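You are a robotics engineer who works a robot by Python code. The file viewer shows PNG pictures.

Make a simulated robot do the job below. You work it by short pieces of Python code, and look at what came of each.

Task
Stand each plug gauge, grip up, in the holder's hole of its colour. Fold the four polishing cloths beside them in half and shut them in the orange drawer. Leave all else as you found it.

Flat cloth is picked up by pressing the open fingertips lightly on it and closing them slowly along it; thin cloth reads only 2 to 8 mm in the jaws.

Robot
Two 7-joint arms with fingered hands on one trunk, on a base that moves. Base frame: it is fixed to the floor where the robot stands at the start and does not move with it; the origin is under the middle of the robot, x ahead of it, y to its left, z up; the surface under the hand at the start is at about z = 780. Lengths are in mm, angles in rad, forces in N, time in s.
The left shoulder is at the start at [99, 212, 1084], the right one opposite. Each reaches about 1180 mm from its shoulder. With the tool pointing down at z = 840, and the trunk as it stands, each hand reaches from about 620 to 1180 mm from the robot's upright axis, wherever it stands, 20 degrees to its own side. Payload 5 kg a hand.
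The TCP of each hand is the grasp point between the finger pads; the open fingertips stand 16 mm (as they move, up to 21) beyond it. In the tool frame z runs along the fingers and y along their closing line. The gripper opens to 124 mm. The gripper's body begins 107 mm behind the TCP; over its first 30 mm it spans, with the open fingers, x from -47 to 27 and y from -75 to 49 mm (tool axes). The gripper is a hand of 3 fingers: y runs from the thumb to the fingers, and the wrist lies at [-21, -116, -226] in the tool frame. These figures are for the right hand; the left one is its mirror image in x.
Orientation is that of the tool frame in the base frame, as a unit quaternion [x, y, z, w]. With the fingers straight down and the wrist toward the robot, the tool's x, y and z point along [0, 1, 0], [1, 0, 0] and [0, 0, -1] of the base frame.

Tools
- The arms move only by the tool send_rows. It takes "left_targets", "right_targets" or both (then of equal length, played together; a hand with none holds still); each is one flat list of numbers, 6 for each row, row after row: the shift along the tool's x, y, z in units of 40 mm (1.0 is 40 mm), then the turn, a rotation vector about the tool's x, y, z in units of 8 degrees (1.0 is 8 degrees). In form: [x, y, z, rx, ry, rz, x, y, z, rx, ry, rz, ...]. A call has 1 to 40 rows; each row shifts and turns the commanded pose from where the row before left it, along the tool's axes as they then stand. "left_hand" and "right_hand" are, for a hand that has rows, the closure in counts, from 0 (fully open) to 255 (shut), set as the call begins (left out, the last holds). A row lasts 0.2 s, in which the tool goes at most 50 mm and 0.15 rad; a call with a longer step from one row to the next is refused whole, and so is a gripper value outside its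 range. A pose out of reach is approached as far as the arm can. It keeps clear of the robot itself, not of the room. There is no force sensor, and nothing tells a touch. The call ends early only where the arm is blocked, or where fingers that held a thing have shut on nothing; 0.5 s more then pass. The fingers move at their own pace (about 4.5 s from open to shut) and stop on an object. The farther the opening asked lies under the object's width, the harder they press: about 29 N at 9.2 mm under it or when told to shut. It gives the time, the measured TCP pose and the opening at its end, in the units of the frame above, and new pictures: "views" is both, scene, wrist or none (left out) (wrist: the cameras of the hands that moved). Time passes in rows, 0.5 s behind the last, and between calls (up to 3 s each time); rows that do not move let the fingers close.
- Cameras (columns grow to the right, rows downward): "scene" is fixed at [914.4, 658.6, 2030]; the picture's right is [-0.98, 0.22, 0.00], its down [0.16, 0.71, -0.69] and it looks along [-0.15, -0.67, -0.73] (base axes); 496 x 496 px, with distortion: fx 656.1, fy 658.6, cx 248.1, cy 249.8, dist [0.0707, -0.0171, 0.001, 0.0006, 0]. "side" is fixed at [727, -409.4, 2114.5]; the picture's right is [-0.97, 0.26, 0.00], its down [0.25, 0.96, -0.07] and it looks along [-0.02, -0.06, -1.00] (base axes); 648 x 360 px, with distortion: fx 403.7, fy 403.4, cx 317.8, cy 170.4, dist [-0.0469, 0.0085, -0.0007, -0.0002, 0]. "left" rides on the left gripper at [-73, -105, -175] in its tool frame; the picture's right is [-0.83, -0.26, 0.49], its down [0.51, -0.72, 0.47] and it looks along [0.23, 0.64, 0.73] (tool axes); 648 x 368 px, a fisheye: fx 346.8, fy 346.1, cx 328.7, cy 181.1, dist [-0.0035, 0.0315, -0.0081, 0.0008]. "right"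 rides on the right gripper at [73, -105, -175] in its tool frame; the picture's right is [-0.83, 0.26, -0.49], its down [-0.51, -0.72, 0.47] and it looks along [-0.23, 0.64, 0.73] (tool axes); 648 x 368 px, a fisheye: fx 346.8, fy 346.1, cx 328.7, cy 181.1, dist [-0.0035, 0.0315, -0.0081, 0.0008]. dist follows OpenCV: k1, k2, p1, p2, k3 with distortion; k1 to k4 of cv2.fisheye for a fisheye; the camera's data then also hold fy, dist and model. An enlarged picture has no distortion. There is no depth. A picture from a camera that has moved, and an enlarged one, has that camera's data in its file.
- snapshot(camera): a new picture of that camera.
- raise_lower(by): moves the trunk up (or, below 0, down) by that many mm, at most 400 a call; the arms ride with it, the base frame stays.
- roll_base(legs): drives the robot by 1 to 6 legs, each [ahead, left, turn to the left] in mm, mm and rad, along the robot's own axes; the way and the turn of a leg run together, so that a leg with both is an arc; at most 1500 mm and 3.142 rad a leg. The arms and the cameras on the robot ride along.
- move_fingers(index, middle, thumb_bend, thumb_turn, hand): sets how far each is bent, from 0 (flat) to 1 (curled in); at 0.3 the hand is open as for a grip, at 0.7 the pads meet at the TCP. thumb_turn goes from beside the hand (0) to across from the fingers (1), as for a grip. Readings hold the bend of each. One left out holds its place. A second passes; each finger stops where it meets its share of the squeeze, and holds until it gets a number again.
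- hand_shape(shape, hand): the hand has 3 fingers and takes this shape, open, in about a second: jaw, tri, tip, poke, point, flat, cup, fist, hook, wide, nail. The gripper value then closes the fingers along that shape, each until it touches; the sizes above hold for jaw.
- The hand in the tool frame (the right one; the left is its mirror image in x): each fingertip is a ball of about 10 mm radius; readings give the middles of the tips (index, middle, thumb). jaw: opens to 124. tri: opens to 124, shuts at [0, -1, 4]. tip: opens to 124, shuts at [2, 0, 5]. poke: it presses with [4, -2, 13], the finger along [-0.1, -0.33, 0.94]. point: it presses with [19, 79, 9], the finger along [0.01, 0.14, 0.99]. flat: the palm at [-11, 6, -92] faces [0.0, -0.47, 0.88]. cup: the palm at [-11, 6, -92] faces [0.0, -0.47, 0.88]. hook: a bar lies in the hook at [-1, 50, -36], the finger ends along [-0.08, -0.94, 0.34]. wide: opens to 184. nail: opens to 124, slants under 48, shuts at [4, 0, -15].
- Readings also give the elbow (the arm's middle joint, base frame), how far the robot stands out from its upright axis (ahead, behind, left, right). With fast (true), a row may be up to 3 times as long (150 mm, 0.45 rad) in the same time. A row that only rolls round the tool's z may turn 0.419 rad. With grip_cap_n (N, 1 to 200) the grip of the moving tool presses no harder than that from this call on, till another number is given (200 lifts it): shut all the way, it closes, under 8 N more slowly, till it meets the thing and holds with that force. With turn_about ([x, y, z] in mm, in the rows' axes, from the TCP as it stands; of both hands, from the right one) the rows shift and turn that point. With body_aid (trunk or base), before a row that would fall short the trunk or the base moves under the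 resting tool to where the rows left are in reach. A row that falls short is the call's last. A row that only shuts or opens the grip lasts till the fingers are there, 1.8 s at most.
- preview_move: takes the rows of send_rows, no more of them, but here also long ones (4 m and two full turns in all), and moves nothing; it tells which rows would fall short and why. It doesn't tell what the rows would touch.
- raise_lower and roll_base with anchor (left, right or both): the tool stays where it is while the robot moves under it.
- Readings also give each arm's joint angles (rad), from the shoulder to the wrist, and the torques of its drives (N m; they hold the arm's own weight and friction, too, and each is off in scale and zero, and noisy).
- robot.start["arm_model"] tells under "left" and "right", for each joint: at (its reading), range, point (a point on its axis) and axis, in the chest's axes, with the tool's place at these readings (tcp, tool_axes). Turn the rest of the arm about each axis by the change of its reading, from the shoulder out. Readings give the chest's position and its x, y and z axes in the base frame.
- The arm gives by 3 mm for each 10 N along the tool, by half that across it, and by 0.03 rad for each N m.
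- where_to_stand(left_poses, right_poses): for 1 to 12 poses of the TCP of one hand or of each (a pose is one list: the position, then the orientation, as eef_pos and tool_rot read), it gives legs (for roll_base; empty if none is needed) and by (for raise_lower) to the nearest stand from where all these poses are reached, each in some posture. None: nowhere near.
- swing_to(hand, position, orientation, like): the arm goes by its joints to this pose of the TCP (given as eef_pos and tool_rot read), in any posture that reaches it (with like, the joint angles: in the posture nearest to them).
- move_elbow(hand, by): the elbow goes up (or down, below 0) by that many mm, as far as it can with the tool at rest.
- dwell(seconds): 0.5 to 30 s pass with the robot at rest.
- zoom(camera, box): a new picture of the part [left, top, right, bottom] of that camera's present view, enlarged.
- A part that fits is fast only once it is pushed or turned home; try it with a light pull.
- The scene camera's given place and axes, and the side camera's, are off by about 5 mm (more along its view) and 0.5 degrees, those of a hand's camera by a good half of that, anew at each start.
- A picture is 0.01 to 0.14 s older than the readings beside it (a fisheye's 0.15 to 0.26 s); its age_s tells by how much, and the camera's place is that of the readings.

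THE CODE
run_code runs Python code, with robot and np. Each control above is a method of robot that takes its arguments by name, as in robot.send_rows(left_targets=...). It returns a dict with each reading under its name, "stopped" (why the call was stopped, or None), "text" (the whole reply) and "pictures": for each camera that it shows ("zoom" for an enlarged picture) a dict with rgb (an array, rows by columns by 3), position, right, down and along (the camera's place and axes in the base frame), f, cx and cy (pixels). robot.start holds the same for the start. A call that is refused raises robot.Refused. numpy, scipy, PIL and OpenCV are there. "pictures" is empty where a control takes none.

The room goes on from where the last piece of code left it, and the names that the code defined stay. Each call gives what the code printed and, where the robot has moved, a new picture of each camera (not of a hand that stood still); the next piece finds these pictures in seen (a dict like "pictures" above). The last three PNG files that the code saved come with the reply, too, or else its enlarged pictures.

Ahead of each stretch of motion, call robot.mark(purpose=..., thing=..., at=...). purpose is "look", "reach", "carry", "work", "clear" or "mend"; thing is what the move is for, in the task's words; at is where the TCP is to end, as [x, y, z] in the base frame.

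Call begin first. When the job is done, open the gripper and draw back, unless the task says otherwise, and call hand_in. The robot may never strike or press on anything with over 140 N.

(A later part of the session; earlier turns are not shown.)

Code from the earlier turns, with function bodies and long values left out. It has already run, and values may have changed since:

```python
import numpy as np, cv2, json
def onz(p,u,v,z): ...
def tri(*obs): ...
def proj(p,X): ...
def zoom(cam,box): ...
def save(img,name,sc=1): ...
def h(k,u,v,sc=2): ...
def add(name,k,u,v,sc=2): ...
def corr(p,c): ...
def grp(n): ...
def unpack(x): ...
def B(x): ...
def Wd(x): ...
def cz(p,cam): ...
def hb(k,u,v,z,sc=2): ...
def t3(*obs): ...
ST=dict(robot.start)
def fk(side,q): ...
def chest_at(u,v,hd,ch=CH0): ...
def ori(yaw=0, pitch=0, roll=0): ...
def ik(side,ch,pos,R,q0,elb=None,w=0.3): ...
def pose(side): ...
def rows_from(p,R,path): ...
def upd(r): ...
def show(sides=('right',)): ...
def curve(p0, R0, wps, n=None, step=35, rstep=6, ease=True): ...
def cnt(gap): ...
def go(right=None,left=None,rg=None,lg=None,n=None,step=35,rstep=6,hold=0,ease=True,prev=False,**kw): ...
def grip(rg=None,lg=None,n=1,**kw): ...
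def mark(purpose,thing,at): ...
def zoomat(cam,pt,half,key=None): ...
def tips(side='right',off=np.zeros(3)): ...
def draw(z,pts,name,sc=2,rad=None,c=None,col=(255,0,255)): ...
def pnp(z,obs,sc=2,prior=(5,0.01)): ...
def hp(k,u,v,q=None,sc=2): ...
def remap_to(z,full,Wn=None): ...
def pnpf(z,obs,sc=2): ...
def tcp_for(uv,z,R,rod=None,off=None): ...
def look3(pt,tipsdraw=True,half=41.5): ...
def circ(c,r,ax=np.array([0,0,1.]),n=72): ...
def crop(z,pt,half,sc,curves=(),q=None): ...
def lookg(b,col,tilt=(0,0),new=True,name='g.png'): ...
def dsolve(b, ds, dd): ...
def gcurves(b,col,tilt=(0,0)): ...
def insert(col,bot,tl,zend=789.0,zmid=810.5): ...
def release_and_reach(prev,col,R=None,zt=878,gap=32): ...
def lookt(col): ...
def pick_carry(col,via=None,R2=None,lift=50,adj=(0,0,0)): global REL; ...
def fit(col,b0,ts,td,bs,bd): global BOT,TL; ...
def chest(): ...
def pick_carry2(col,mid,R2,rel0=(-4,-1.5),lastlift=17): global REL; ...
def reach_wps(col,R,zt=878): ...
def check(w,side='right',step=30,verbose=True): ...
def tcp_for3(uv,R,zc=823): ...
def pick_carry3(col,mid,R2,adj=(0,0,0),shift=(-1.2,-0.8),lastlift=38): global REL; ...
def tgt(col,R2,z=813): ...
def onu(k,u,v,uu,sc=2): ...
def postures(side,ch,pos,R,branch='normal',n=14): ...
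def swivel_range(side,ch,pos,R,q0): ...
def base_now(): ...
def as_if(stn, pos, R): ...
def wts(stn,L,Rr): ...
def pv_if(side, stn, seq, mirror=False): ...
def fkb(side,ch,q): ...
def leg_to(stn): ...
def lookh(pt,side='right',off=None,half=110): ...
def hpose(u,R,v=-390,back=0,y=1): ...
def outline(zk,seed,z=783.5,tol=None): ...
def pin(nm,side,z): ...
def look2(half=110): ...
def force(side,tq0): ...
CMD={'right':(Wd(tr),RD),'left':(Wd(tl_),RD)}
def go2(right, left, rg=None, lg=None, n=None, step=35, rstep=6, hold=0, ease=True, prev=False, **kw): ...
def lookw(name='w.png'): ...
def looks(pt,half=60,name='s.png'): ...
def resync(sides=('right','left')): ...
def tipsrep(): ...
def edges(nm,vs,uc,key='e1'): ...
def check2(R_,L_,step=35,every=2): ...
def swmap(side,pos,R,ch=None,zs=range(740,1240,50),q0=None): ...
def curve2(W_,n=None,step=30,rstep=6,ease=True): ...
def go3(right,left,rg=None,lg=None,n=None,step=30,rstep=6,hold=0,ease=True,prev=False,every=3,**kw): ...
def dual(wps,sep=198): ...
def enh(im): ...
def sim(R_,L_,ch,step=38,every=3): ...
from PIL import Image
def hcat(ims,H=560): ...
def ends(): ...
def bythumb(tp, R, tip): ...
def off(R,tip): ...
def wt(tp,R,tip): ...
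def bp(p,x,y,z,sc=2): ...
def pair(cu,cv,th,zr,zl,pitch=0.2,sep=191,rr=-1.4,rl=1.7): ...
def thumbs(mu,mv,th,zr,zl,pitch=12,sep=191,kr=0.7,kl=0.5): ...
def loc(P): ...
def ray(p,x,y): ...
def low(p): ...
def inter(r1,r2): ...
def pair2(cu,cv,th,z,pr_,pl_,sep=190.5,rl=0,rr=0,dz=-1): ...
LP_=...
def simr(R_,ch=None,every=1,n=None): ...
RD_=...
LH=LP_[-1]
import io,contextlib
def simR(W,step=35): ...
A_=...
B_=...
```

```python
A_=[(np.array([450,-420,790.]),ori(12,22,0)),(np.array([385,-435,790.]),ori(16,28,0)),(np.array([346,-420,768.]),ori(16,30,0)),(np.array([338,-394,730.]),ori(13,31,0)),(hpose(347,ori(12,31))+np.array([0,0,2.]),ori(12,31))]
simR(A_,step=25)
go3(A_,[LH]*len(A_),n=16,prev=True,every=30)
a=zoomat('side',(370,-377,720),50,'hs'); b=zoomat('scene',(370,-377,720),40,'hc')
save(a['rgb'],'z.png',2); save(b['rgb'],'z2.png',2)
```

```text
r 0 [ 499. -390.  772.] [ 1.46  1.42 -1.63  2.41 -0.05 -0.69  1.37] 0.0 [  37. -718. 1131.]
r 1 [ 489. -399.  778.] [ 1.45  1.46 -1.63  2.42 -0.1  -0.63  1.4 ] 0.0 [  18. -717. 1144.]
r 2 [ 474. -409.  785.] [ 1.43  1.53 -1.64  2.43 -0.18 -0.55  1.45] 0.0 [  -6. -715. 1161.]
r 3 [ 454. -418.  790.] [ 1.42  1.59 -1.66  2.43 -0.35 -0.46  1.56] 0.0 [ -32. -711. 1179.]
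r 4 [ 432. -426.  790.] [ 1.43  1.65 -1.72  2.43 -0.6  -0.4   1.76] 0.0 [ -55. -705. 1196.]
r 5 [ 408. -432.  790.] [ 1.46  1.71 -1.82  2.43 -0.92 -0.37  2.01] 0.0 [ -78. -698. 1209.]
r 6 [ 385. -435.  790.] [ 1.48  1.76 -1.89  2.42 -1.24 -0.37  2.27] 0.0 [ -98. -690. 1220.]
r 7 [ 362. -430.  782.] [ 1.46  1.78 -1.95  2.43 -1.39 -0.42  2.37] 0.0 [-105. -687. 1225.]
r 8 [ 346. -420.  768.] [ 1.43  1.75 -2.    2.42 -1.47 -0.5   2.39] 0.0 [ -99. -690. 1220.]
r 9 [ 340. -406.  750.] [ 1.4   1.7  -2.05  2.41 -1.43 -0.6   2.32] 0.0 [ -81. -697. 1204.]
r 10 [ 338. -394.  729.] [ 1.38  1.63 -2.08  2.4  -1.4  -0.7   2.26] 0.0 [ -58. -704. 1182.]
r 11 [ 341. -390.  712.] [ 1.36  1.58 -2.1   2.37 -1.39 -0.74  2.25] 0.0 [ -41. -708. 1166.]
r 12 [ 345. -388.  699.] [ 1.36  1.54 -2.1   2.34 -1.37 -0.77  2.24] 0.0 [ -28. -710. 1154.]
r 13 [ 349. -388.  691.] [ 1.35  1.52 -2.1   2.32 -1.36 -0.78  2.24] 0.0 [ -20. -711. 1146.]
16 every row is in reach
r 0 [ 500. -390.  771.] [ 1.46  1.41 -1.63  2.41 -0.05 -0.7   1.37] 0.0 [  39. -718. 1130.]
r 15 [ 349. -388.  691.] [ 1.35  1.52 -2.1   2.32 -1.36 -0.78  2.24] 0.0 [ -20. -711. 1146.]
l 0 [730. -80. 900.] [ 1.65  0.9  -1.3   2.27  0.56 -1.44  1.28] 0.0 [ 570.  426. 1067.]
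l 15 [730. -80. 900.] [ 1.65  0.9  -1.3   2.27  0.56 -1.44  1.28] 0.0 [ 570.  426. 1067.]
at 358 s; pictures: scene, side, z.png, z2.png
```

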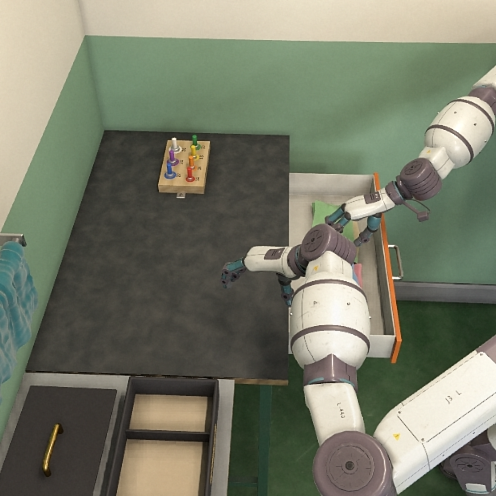

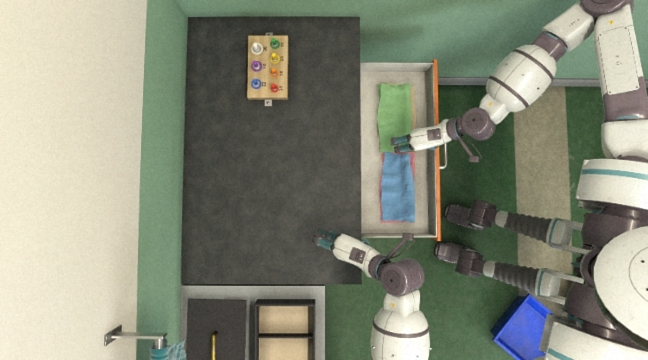

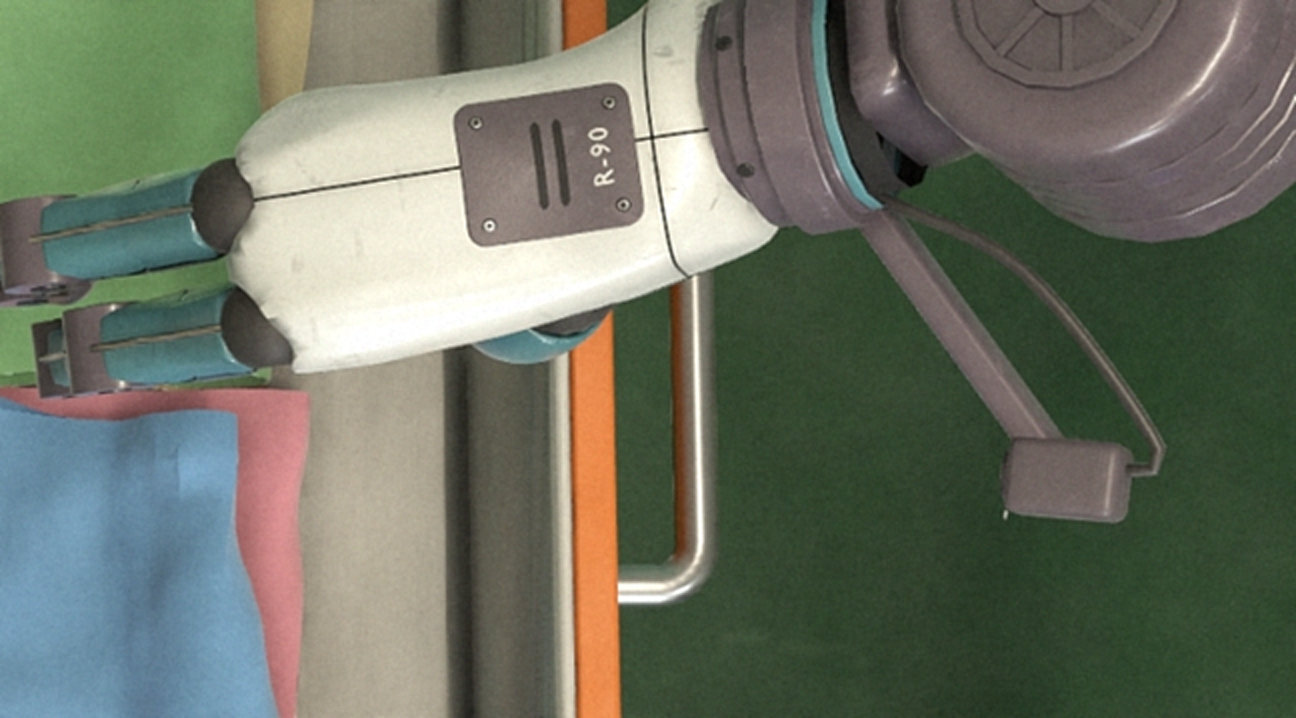

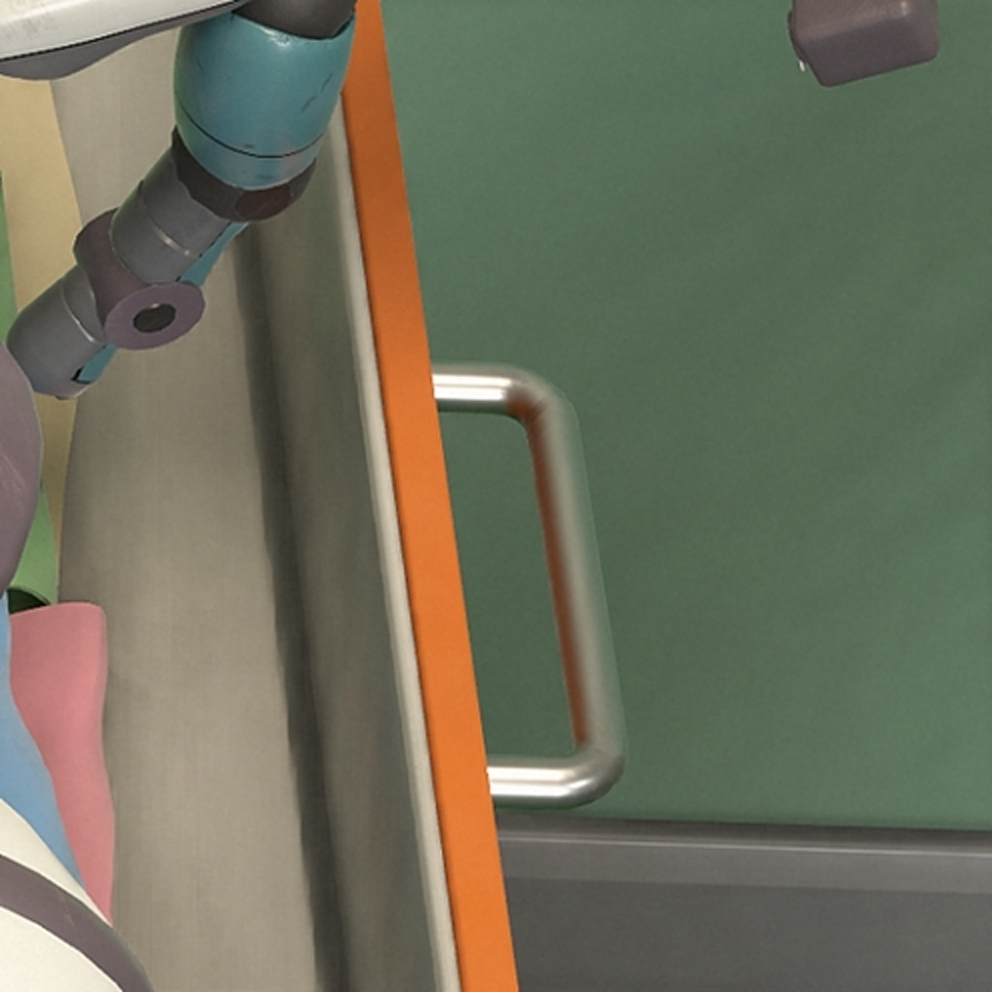

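```python
print('bar',np.round(hb('hs',695,450,694),1),np.round(hb('hc',572,570,694),1),'front top',np.round(hb('hs',616,450,751),1),np.round(hb('hc',458,570,751),1))
mark('reach','orange drawer handle',hpose(348,ori(12,31)))
A1=A_[:3]+[(np.array([338,-392,726.]),ori(13,31,0))]
r=go3(A1,[LH]*len(A1),rg=cnt(30),n=14)
show(['right']); tipsrep()
b=zoomat('scene',(360,-385,720),45,'hc'); save(b['rgb'],'z2.png',2)
```

```text
bar [ 348.6 -355.3  694. ] [ 349.1 -379.7  694. ] front top [ 388.  -349.4  751. ] [ 388.9 -325.4  751. ]
right meas-cmd [-0.2  1.4 -3.8]
left meas-cmd [-0.4 -0.1 -0.7]
right bench [ 337.8 -390.6  722.2] ypr [13.1  0.3 31.3] gap 30.6 elbow [ -50. -706. 1175.] q [1.34, 1.606, -2.065, 2.382, -1.412, -0.721, 2.271] tips [[8.6, 24.8, 4.8], [-16.1, 24.3, 4.9], [-0.1, -26.0, 2.7]]
t 360.7 base [49.5, -34.2, -0.528] chest [103.9, -64.7, 1207.8]
   right z 722.2 gap 30.6 [(24.8, 4.8), (24.3, 4.9), (-26.0, 2.7)]
   left z 899.3 gap 119.0 [(69.1, 3.5), (71.8, 5.7), (-72.0, 1.1)]
at 361 s; pictures: scene, right, side, z2.png
```

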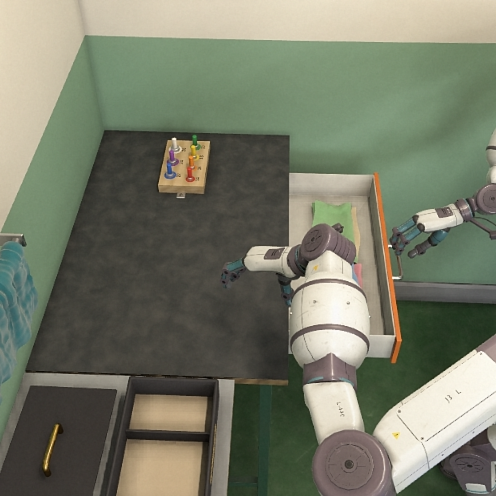

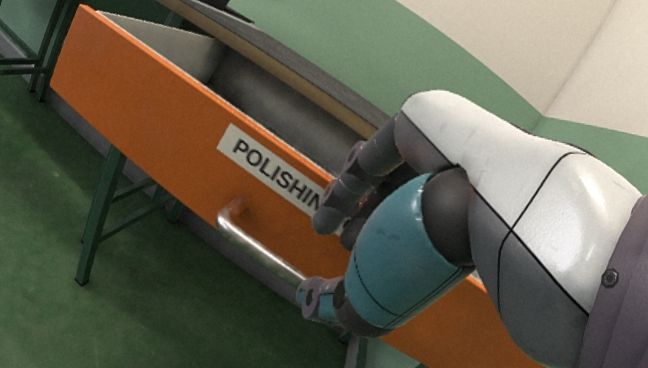

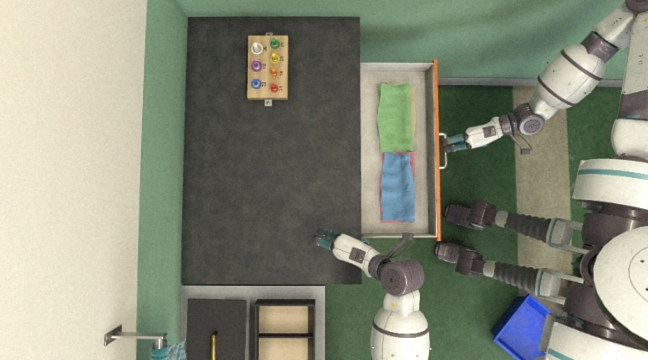

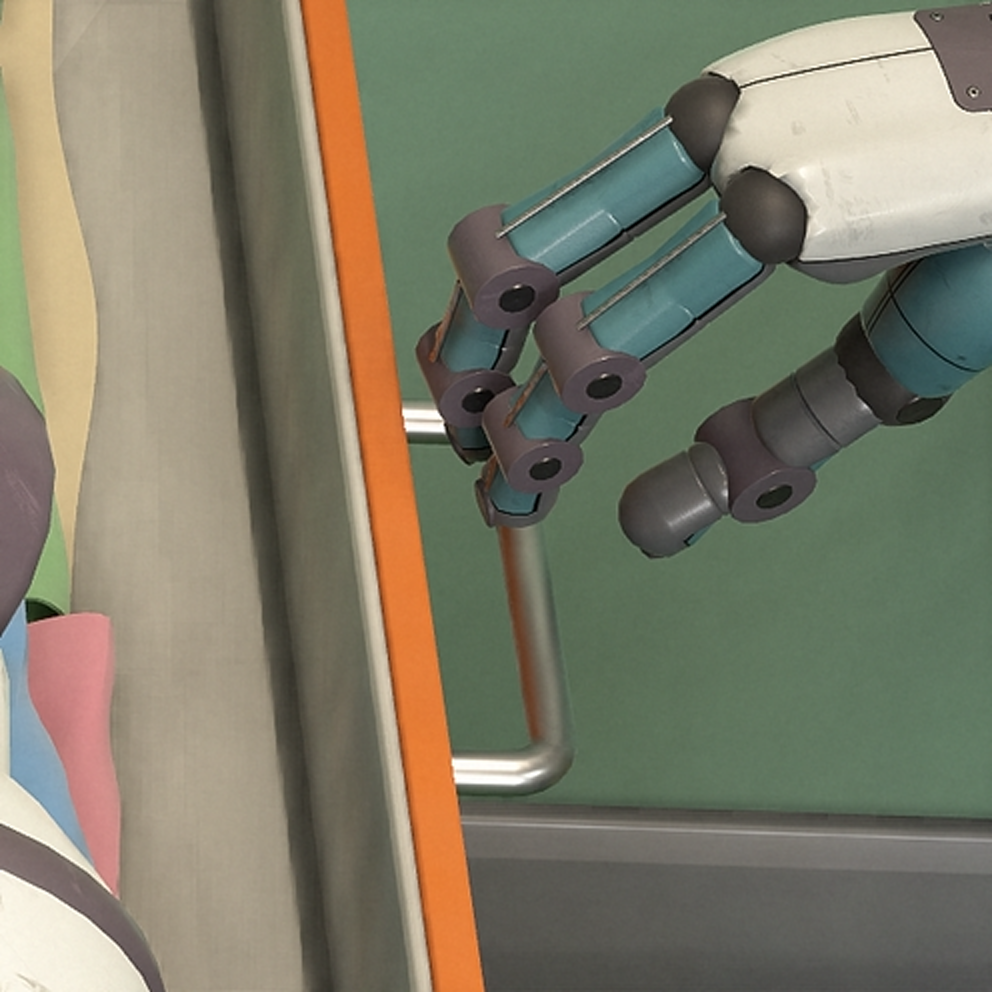

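```python
a=zoomat('side',(530,-375,690),150,'ds'); save(a['rgb'],'z.png',2)
RHd=ori(11,31)
p0=hpose(348.5,RHd)+np.array([0,-1,3.5])
r=go3([(p0+np.array([-5,-1,14]),ori(12,31)),(p0,RHd)],[LH]*2,n=4)
r=go3([(p0,RHd)],[LH],rg=255,n=1,hold=3)
show(['right']); tipsrep()
TQ={s:np.array(ST[s+'_joint torques']) for s in ('right','left')}
b=zoomat('scene',(360,-385,710),45,'hc'); save(b['rgb'],'z2.png',2)
```

```text
right meas-cmd [-3.3  1.9 -3.3]
left meas-cmd [-0.6  0.4 -0.5]
right meas-cmd [ 1.7  1.8 -7.1]
left meas-cmd [-0.4 -0.4 -0.9]
right bench [ 352.3 -386.8  685. ] ypr [10.6  0.3 31.1] gap 1.6 elbow [ -14. -711. 1138.] q [1.307, 1.496, -2.066, 2.316, -1.342, -0.815, 2.234] tips [[5.7, 11.9, 3.5], [-14.3, 6.2, 5.4], [-0.1, -9.0, 3.0]]
t 365.6 base [49.5, -34.2, -0.528] chest [103.9, -64.9, 1207.8]
   right z 685.0 gap 1.6 [(11.9, 3.5), (6.2, 5.4), (-9.0, 3.0)]
   left z 899.1 gap 119.0 [(69.1, 3.5), (71.8, 5.7), (-72.0, 1.1)]
at 366 s; pictures: scene, right, side, z.png, z2.png
```

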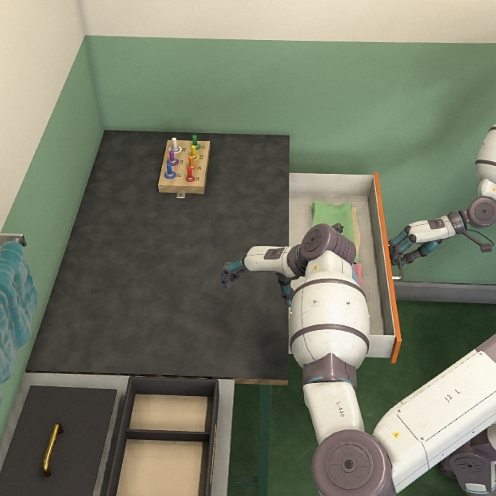

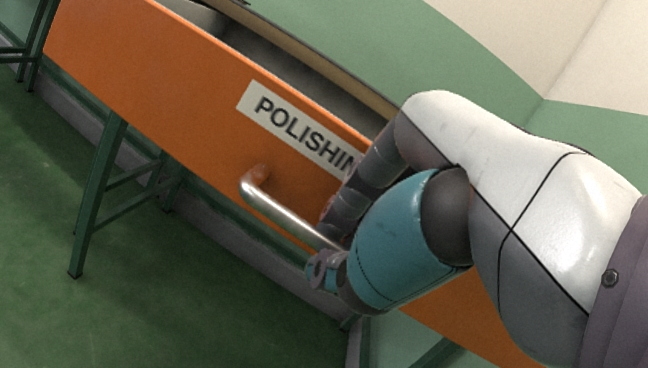

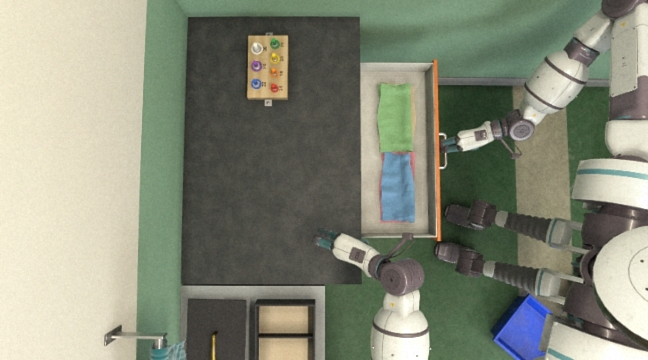

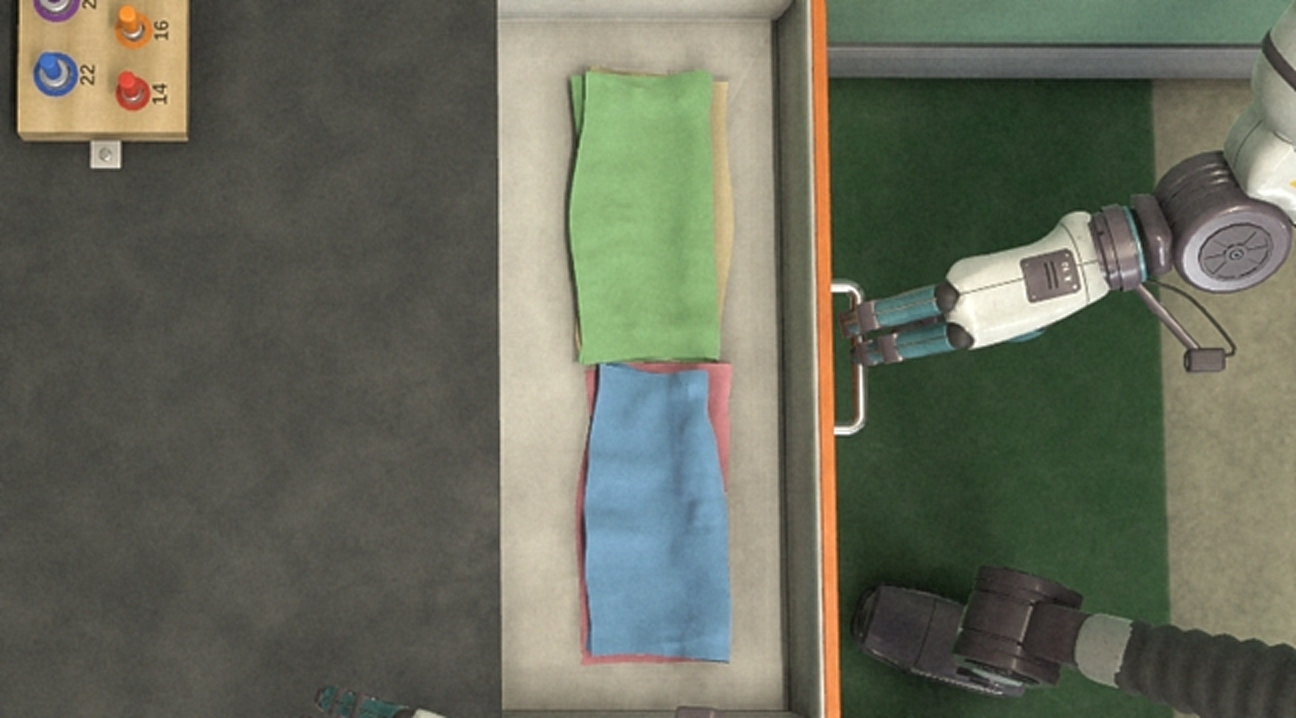

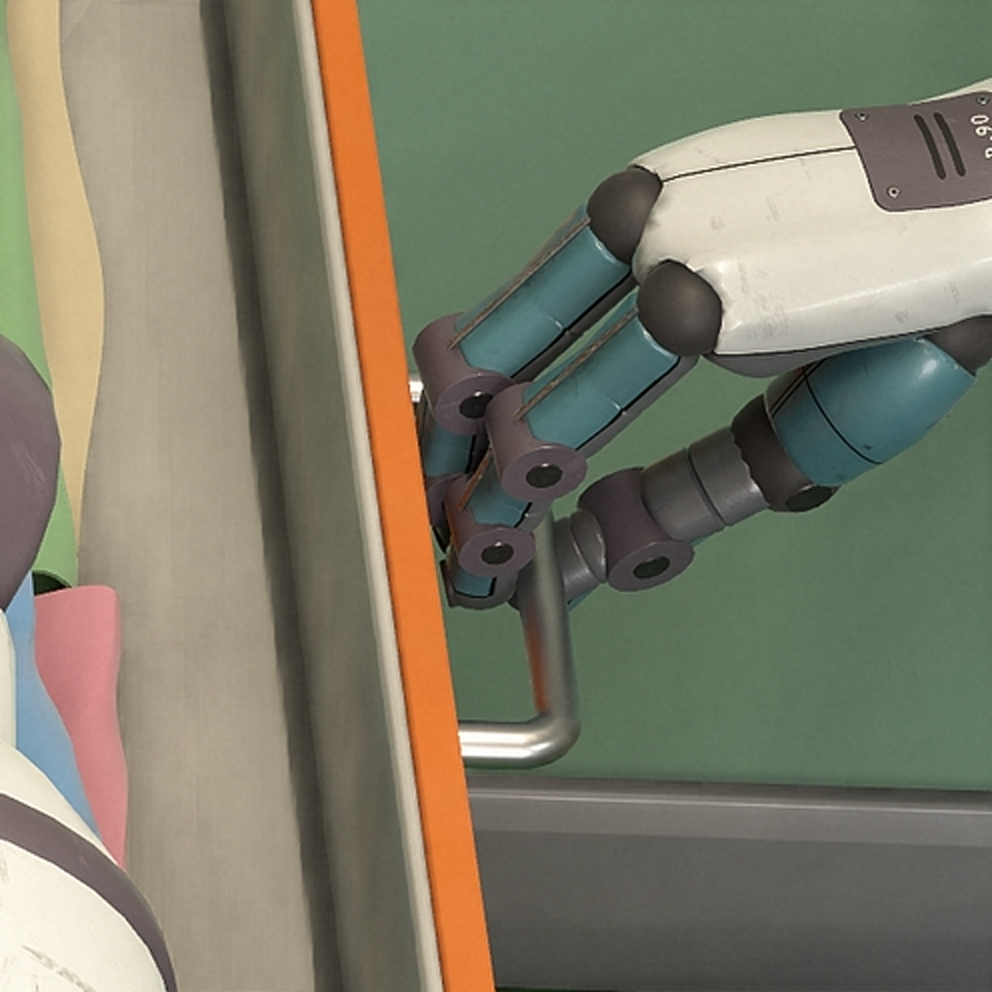

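```python
mark('work','orange drawer',(623,-387,686))
P1=[(np.array([480,-388.5,689.0]),ori(10,32)),(np.array([612,-388.3,688.5]),ori(9,33))]
r=go3(P1,[LH]*2,n=17)
show(['right']); tipsrep(); print(force('right',TQ['right']))
a=zoomat('side',(640,-377,740),60,'hs'); save(a['rgb'],'z.png',2)
b=zoomat('scene',(650,-200,740),70,'hc'); save(b['rgb'],'z2.png',2)
```

```text
right meas-cmd [-4.2  0.7 -6.5]
left meas-cmd [-1.5 -0.1 -0.9]
right bench [ 607.8 -387.6  682. ] ypr [ 9.   0.3 33. ] gap 0.8 elbow [ 148. -702. 1071.] q [1.562, 1.147, -1.92, 2.051, -0.838, -0.689, 2.079] tips [[7.3, 4.7, 2.2], [-14.7, -1.4, 1.1], [2.6, -10.3, 2.7]]
t 369.4 base [49.5, -34.3, -0.528] chest [103.3, -65.3, 1207.5]
   right z 682.0 gap 0.8 [(4.7, 2.2), (-1.4, 1.1), (-10.3, 2.7)]
   left z 899.1 gap 119.0 [(69.1, 3.5), (71.8, 5.7), (-72.0, 1.1)]
[-44.4   0.8  -4.2]
at 369 s; pictures: scene, right, side, z.png, z2.png
```

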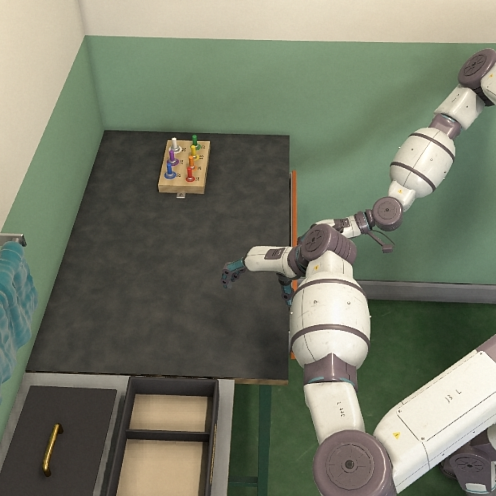

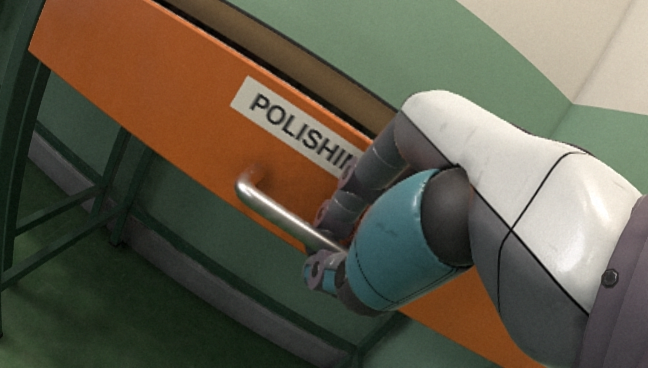

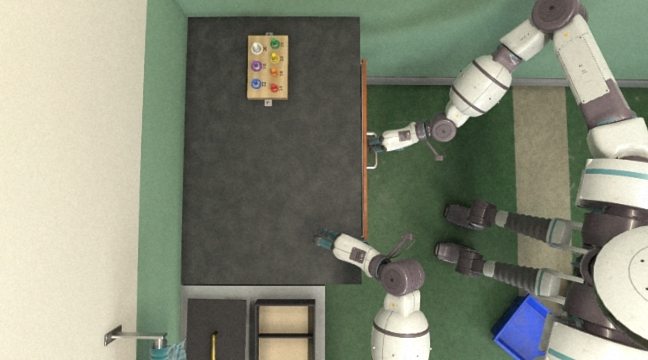

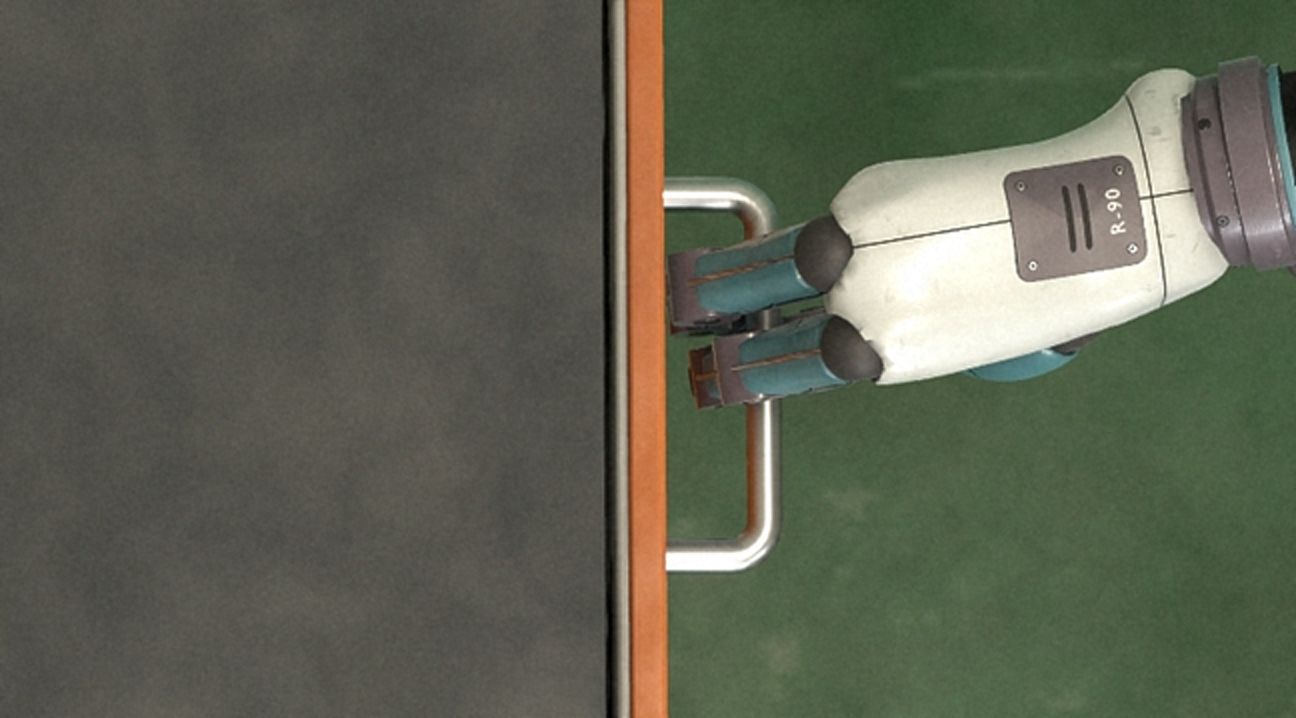

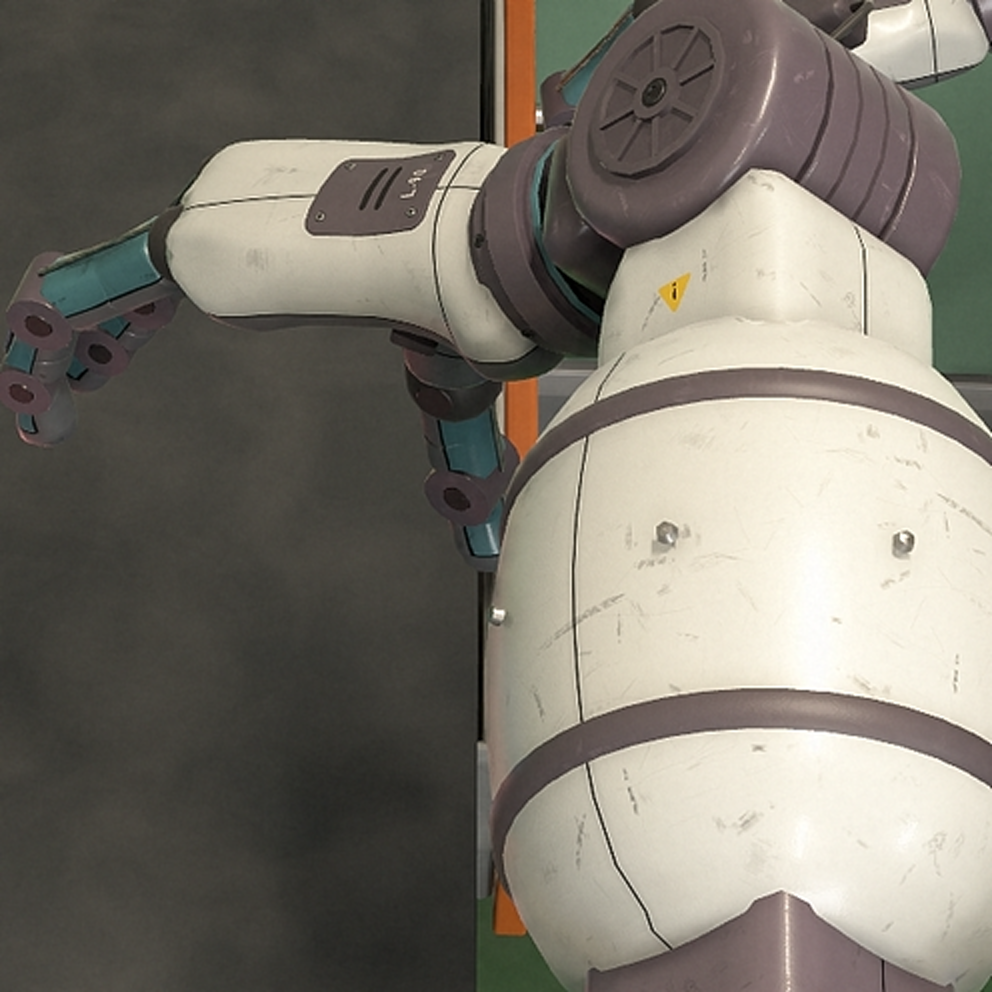

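```python
ub=hb('hs',763,470,694); print('bar',np.round(ub,1),'front',np.round(hb('hs',665,470,751),1),'bench edge',np.round(hb('hs',605,470,780),1))
s0=robot.start['pictures']['side']['rgb']; s1=robot.snapshot(camera='side')['pictures']['side']['rgb']
hcat([np.ascontiguousarray(s0[110:190,335:415]).astype(np.uint8),np.ascontiguousarray(s1[110:190,335:415]).astype(np.uint8)],800).save('z.png')
```

```text
bar [ 596.3 -346.3  694. ] front [ 635.7 -340.7  751. ] bench edge [ 657.8 -337.9  780. ]
at 369 s; pictures: z.png
```

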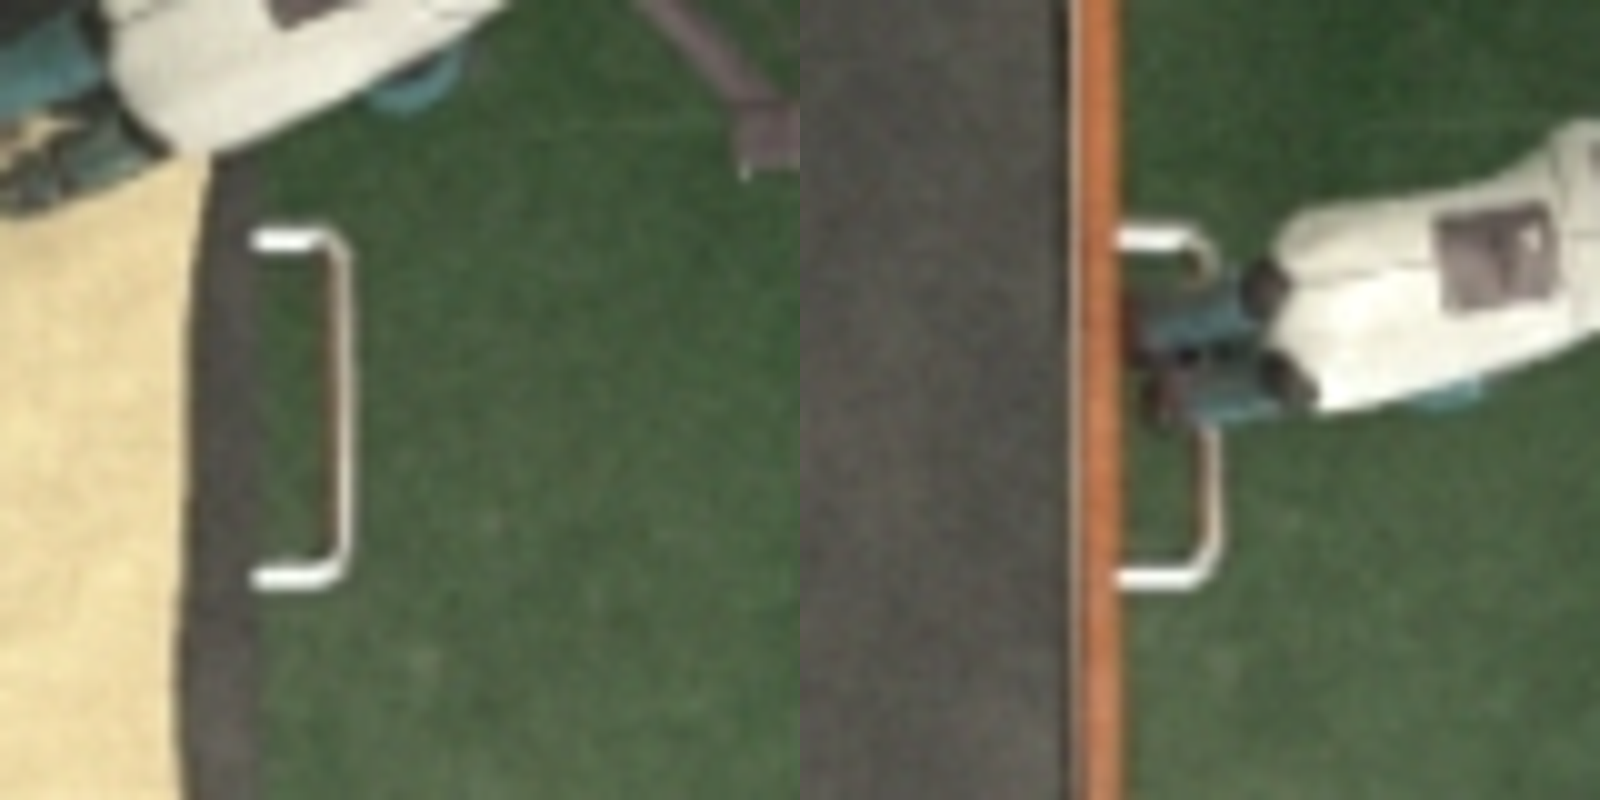

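```python
mark('work','orange drawer',(636,-388,685))
TQ={s:np.array(ST[s+'_joint torques']) for s in ('right','left')}
P2=[(np.array([622,-388.3,689.5]),ori(8,38)),(np.array([640,-388.3,690]),ori(8,40))]
r=go3(P2,[LH]*2,n=6,hold=1)
show(['right']); tipsrep(); print(force('right',TQ['right']))
a=zoomat('side',(640,-377,740),60,'hs'); save(a['rgb'],'z.png',2)
s1=robot.snapshot(camera='side')['pictures']['side']['rgb']
hcat([np.ascontiguousarray(s0[110:190,335:415]).astype(np.uint8),np.ascontiguousarray(s1[110:190,335:415]).astype(np.uint8)],800).save('z2.png')
```

```text
right meas-cmd [-5.7  1.1 -7.5]
left meas-cmd [-0.7  0.6 -0.6]
right bench [ 634.3 -387.2  682.5] ypr [ 7.9  0.1 40. ] gap 0.7 elbow [ 162. -693. 1051.] q [1.506, 1.098, -1.887, 1.977, -1.016, -0.768, 2.218] tips [[7.2, 4.5, 2.1], [-14.7, -1.4, 1.1], [2.0, -11.4, 2.4]]
t 371.8 base [49.5, -34.2, -0.528] chest [103.0, -65.0, 1208.2]
   right z 682.5 gap 0.7 [(4.5, 2.1), (-1.4, 1.1), (-11.4, 2.4)]
   left z 899.4 gap 119.0 [(69.1, 3.5), (71.8, 5.7), (-72.0, 1.1)]
[-3.5  0.4 -5.7]
at 372 s; pictures: scene, right, side, z.png, z2.png
```

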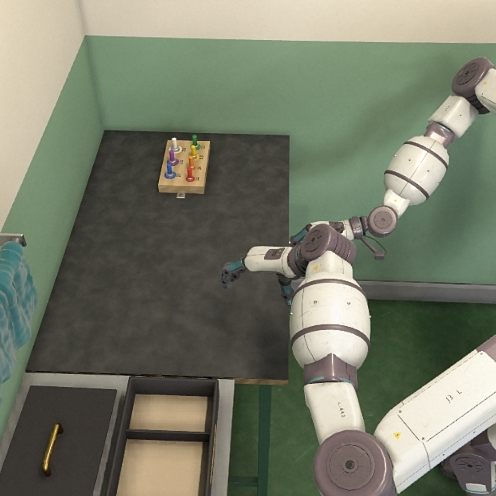

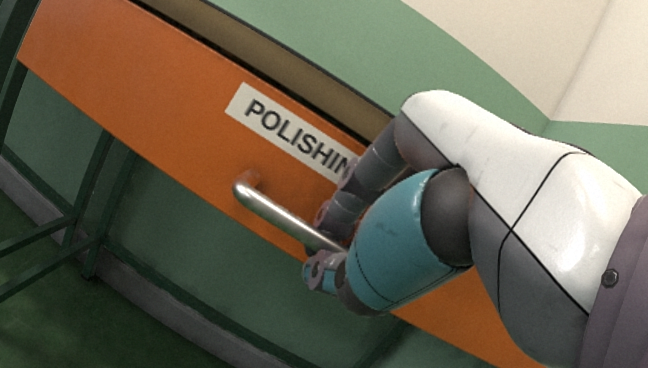

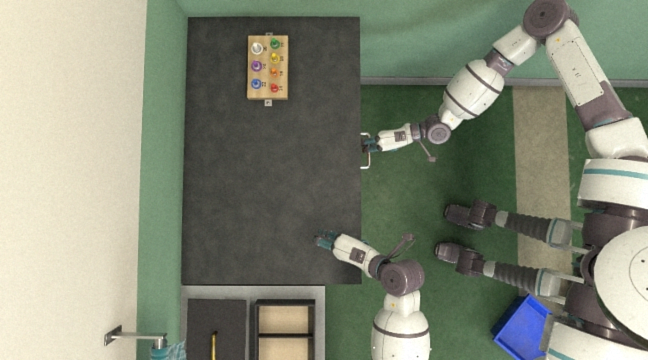

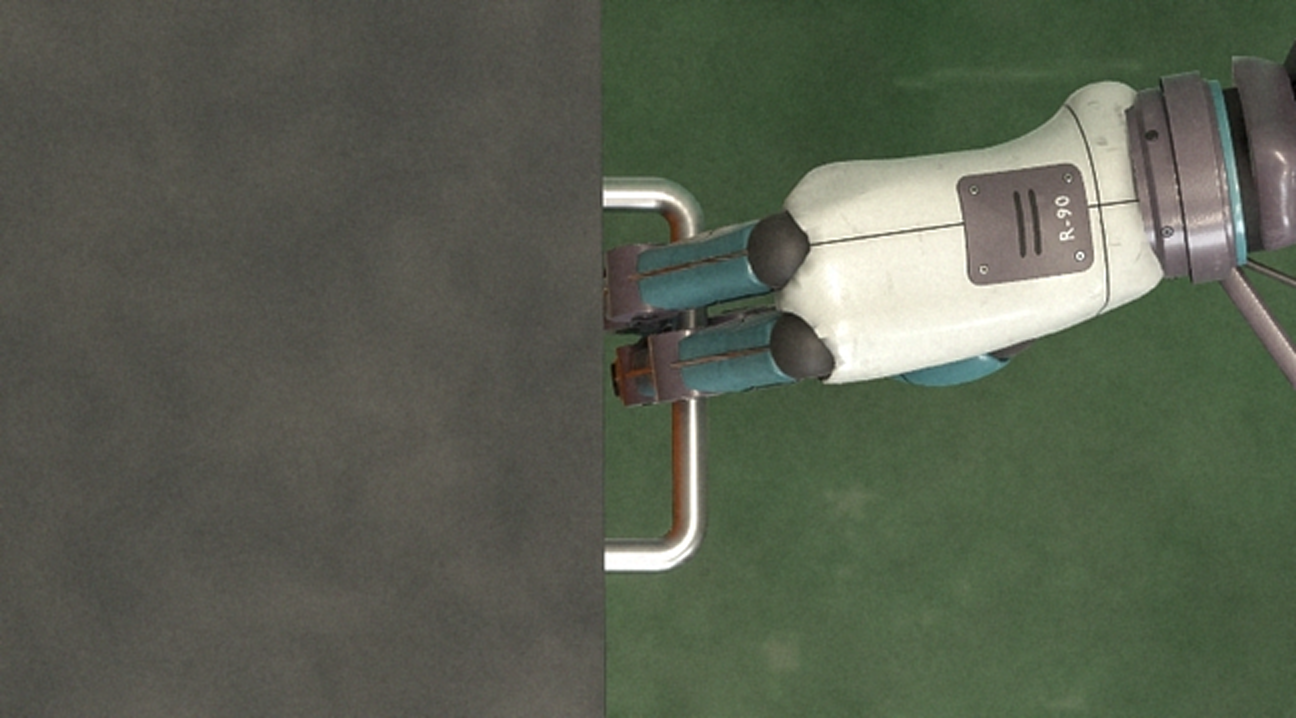

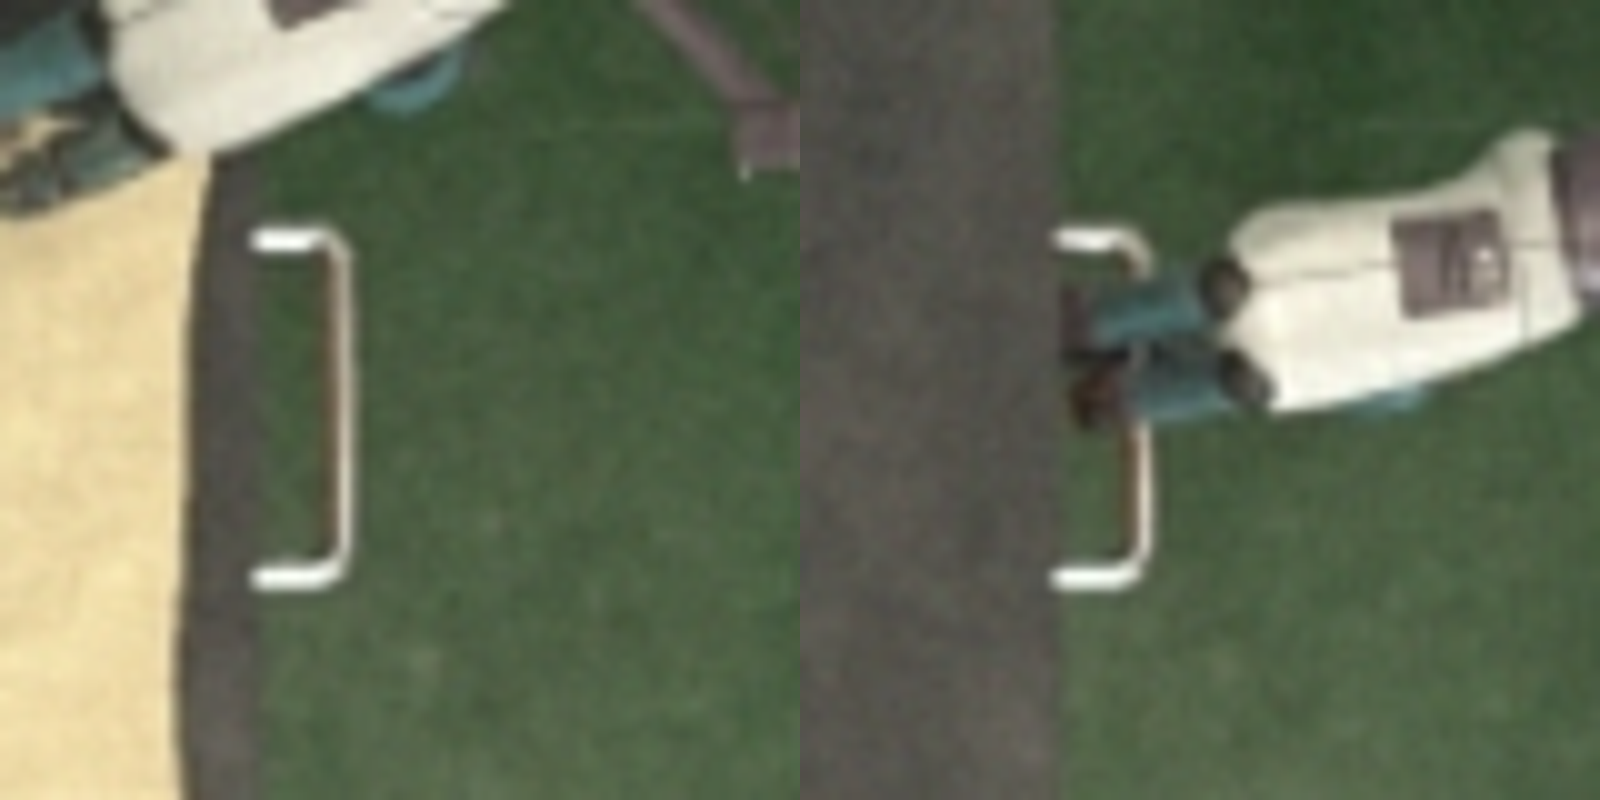

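```python
mark('clear','orange drawer handle',(535,-390,795))
r=go3([(np.array([621,-388.3,690.5]),ori(8,39))],[LH],rg=cnt(32),n=6,ease=False)
tipsrep(); show(['right'])
if ST['right_finger_gap']>22:
    r=go3([(np.array([612,-389.5,703.]),ori(8,39)),(np.array([594,-391,726.]),ori(8,38))],[LH]*2,n=4)
    r=go3([(np.array([560,-391,765.]),ori(8,33)),(np.array([535,-390,798.]),ori(8,27))],[LH]*2,rg=0,n=9,hold=5)
show(['right','left'])
a=zoomat('side',(640,-377,740),60,'hs'); print('bar',np.round(hb('hs',689,470,694),1)); save(a['rgb'],'z.png',2)
b=zoomat('scene',(965,-640,820),45,'hc'); c=zoomat('side',(965,-640,820),70,'hs2')
hcat([b['rgb'].astype(np.uint8),c['rgb'].astype(np.uint8)],700).save('z2.png')
s1=robot.snapshot(camera='side')['pictures']['side']['rgb']; c0=robot.start['pictures']['scene']['rgb']; c1=robot.snapshot(camera='scene')['pictures']['scene']['rgb']
top=np.hstack([s0,s1]).astype(np.uint8); bot=np.array(Image.fromarray(np.hstack([c0,c1]).astype(np.uint8)).resize((1296,648)))
Image.fromarray(np.vstack([top,bot])).save('cmp.png')
```

```text
right meas-cmd [-0.5 -0.1 -2.5]
left meas-cmd [-0.1 -0.3 -0.4]
   right z 688.0 gap 32.8 [(25.8, 4.9), (26.5, 4.4), (-28.0, 3.1)]
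   left z 899.6 gap 119.0 [(69.1, 3.5), (71.8, 5.7), (-72.0, 1.1)]
right bench [ 620.5 -388.4  688. ] ypr [ 7.8  0.1 39.2] gap 32.8 elbow [ 149. -697. 1057.] q [1.503, 1.127, -1.883, 2.016, -0.995, -0.763, 2.19] tips [[8.2, 25.8, 4.9], [-15.8, 26.5, 4.4], [-0.2, -28.0, 3.1]]
t 374.1 base [49.5, -34.2, -0.528] chest [103.3, -64.5, 1208.2]
right meas-cmd [ 0.4  0.3 -2.8]
left meas-cmd [-0.1 -0.1 -0.6]
right meas-cmd [-0.1  0.6 -3. ]
left meas-cmd [ 0.1 -0.3 -0.5]
right bench [ 534.9 -389.4  795. ] ypr [ 7.7 -0.1 27.4] gap 115.7 elbow [  56. -720. 1141.] q [1.709, 1.391, -1.915, 2.381, -0.415, -0.667, 1.691] tips [[8.1, 69.0, 3.6], [-15.1, 71.0, 4.5], [0.2, -72.0, 2.3]]
left bench [730.1 -80.3 899.5] ypr [-17.9   0.2   8.2] gap 119.0 elbow [ 571.  425. 1069.] q [1.663, 0.899, -1.309, 2.271, 0.557, -1.443, 1.285] tips [[-8.9, 69.1, 3.5], [15.7, 71.8, 5.7], [-0.1, -72.0, 1.1]]
t 378.1 base [49.5, -34.2, -0.526] chest [103.6, -64.6, 1207.6]
bar [ 620.6 -346.3  694. ]
at 381 s; pictures: scene, right, side, z.png, z2.png, cmp.png
```

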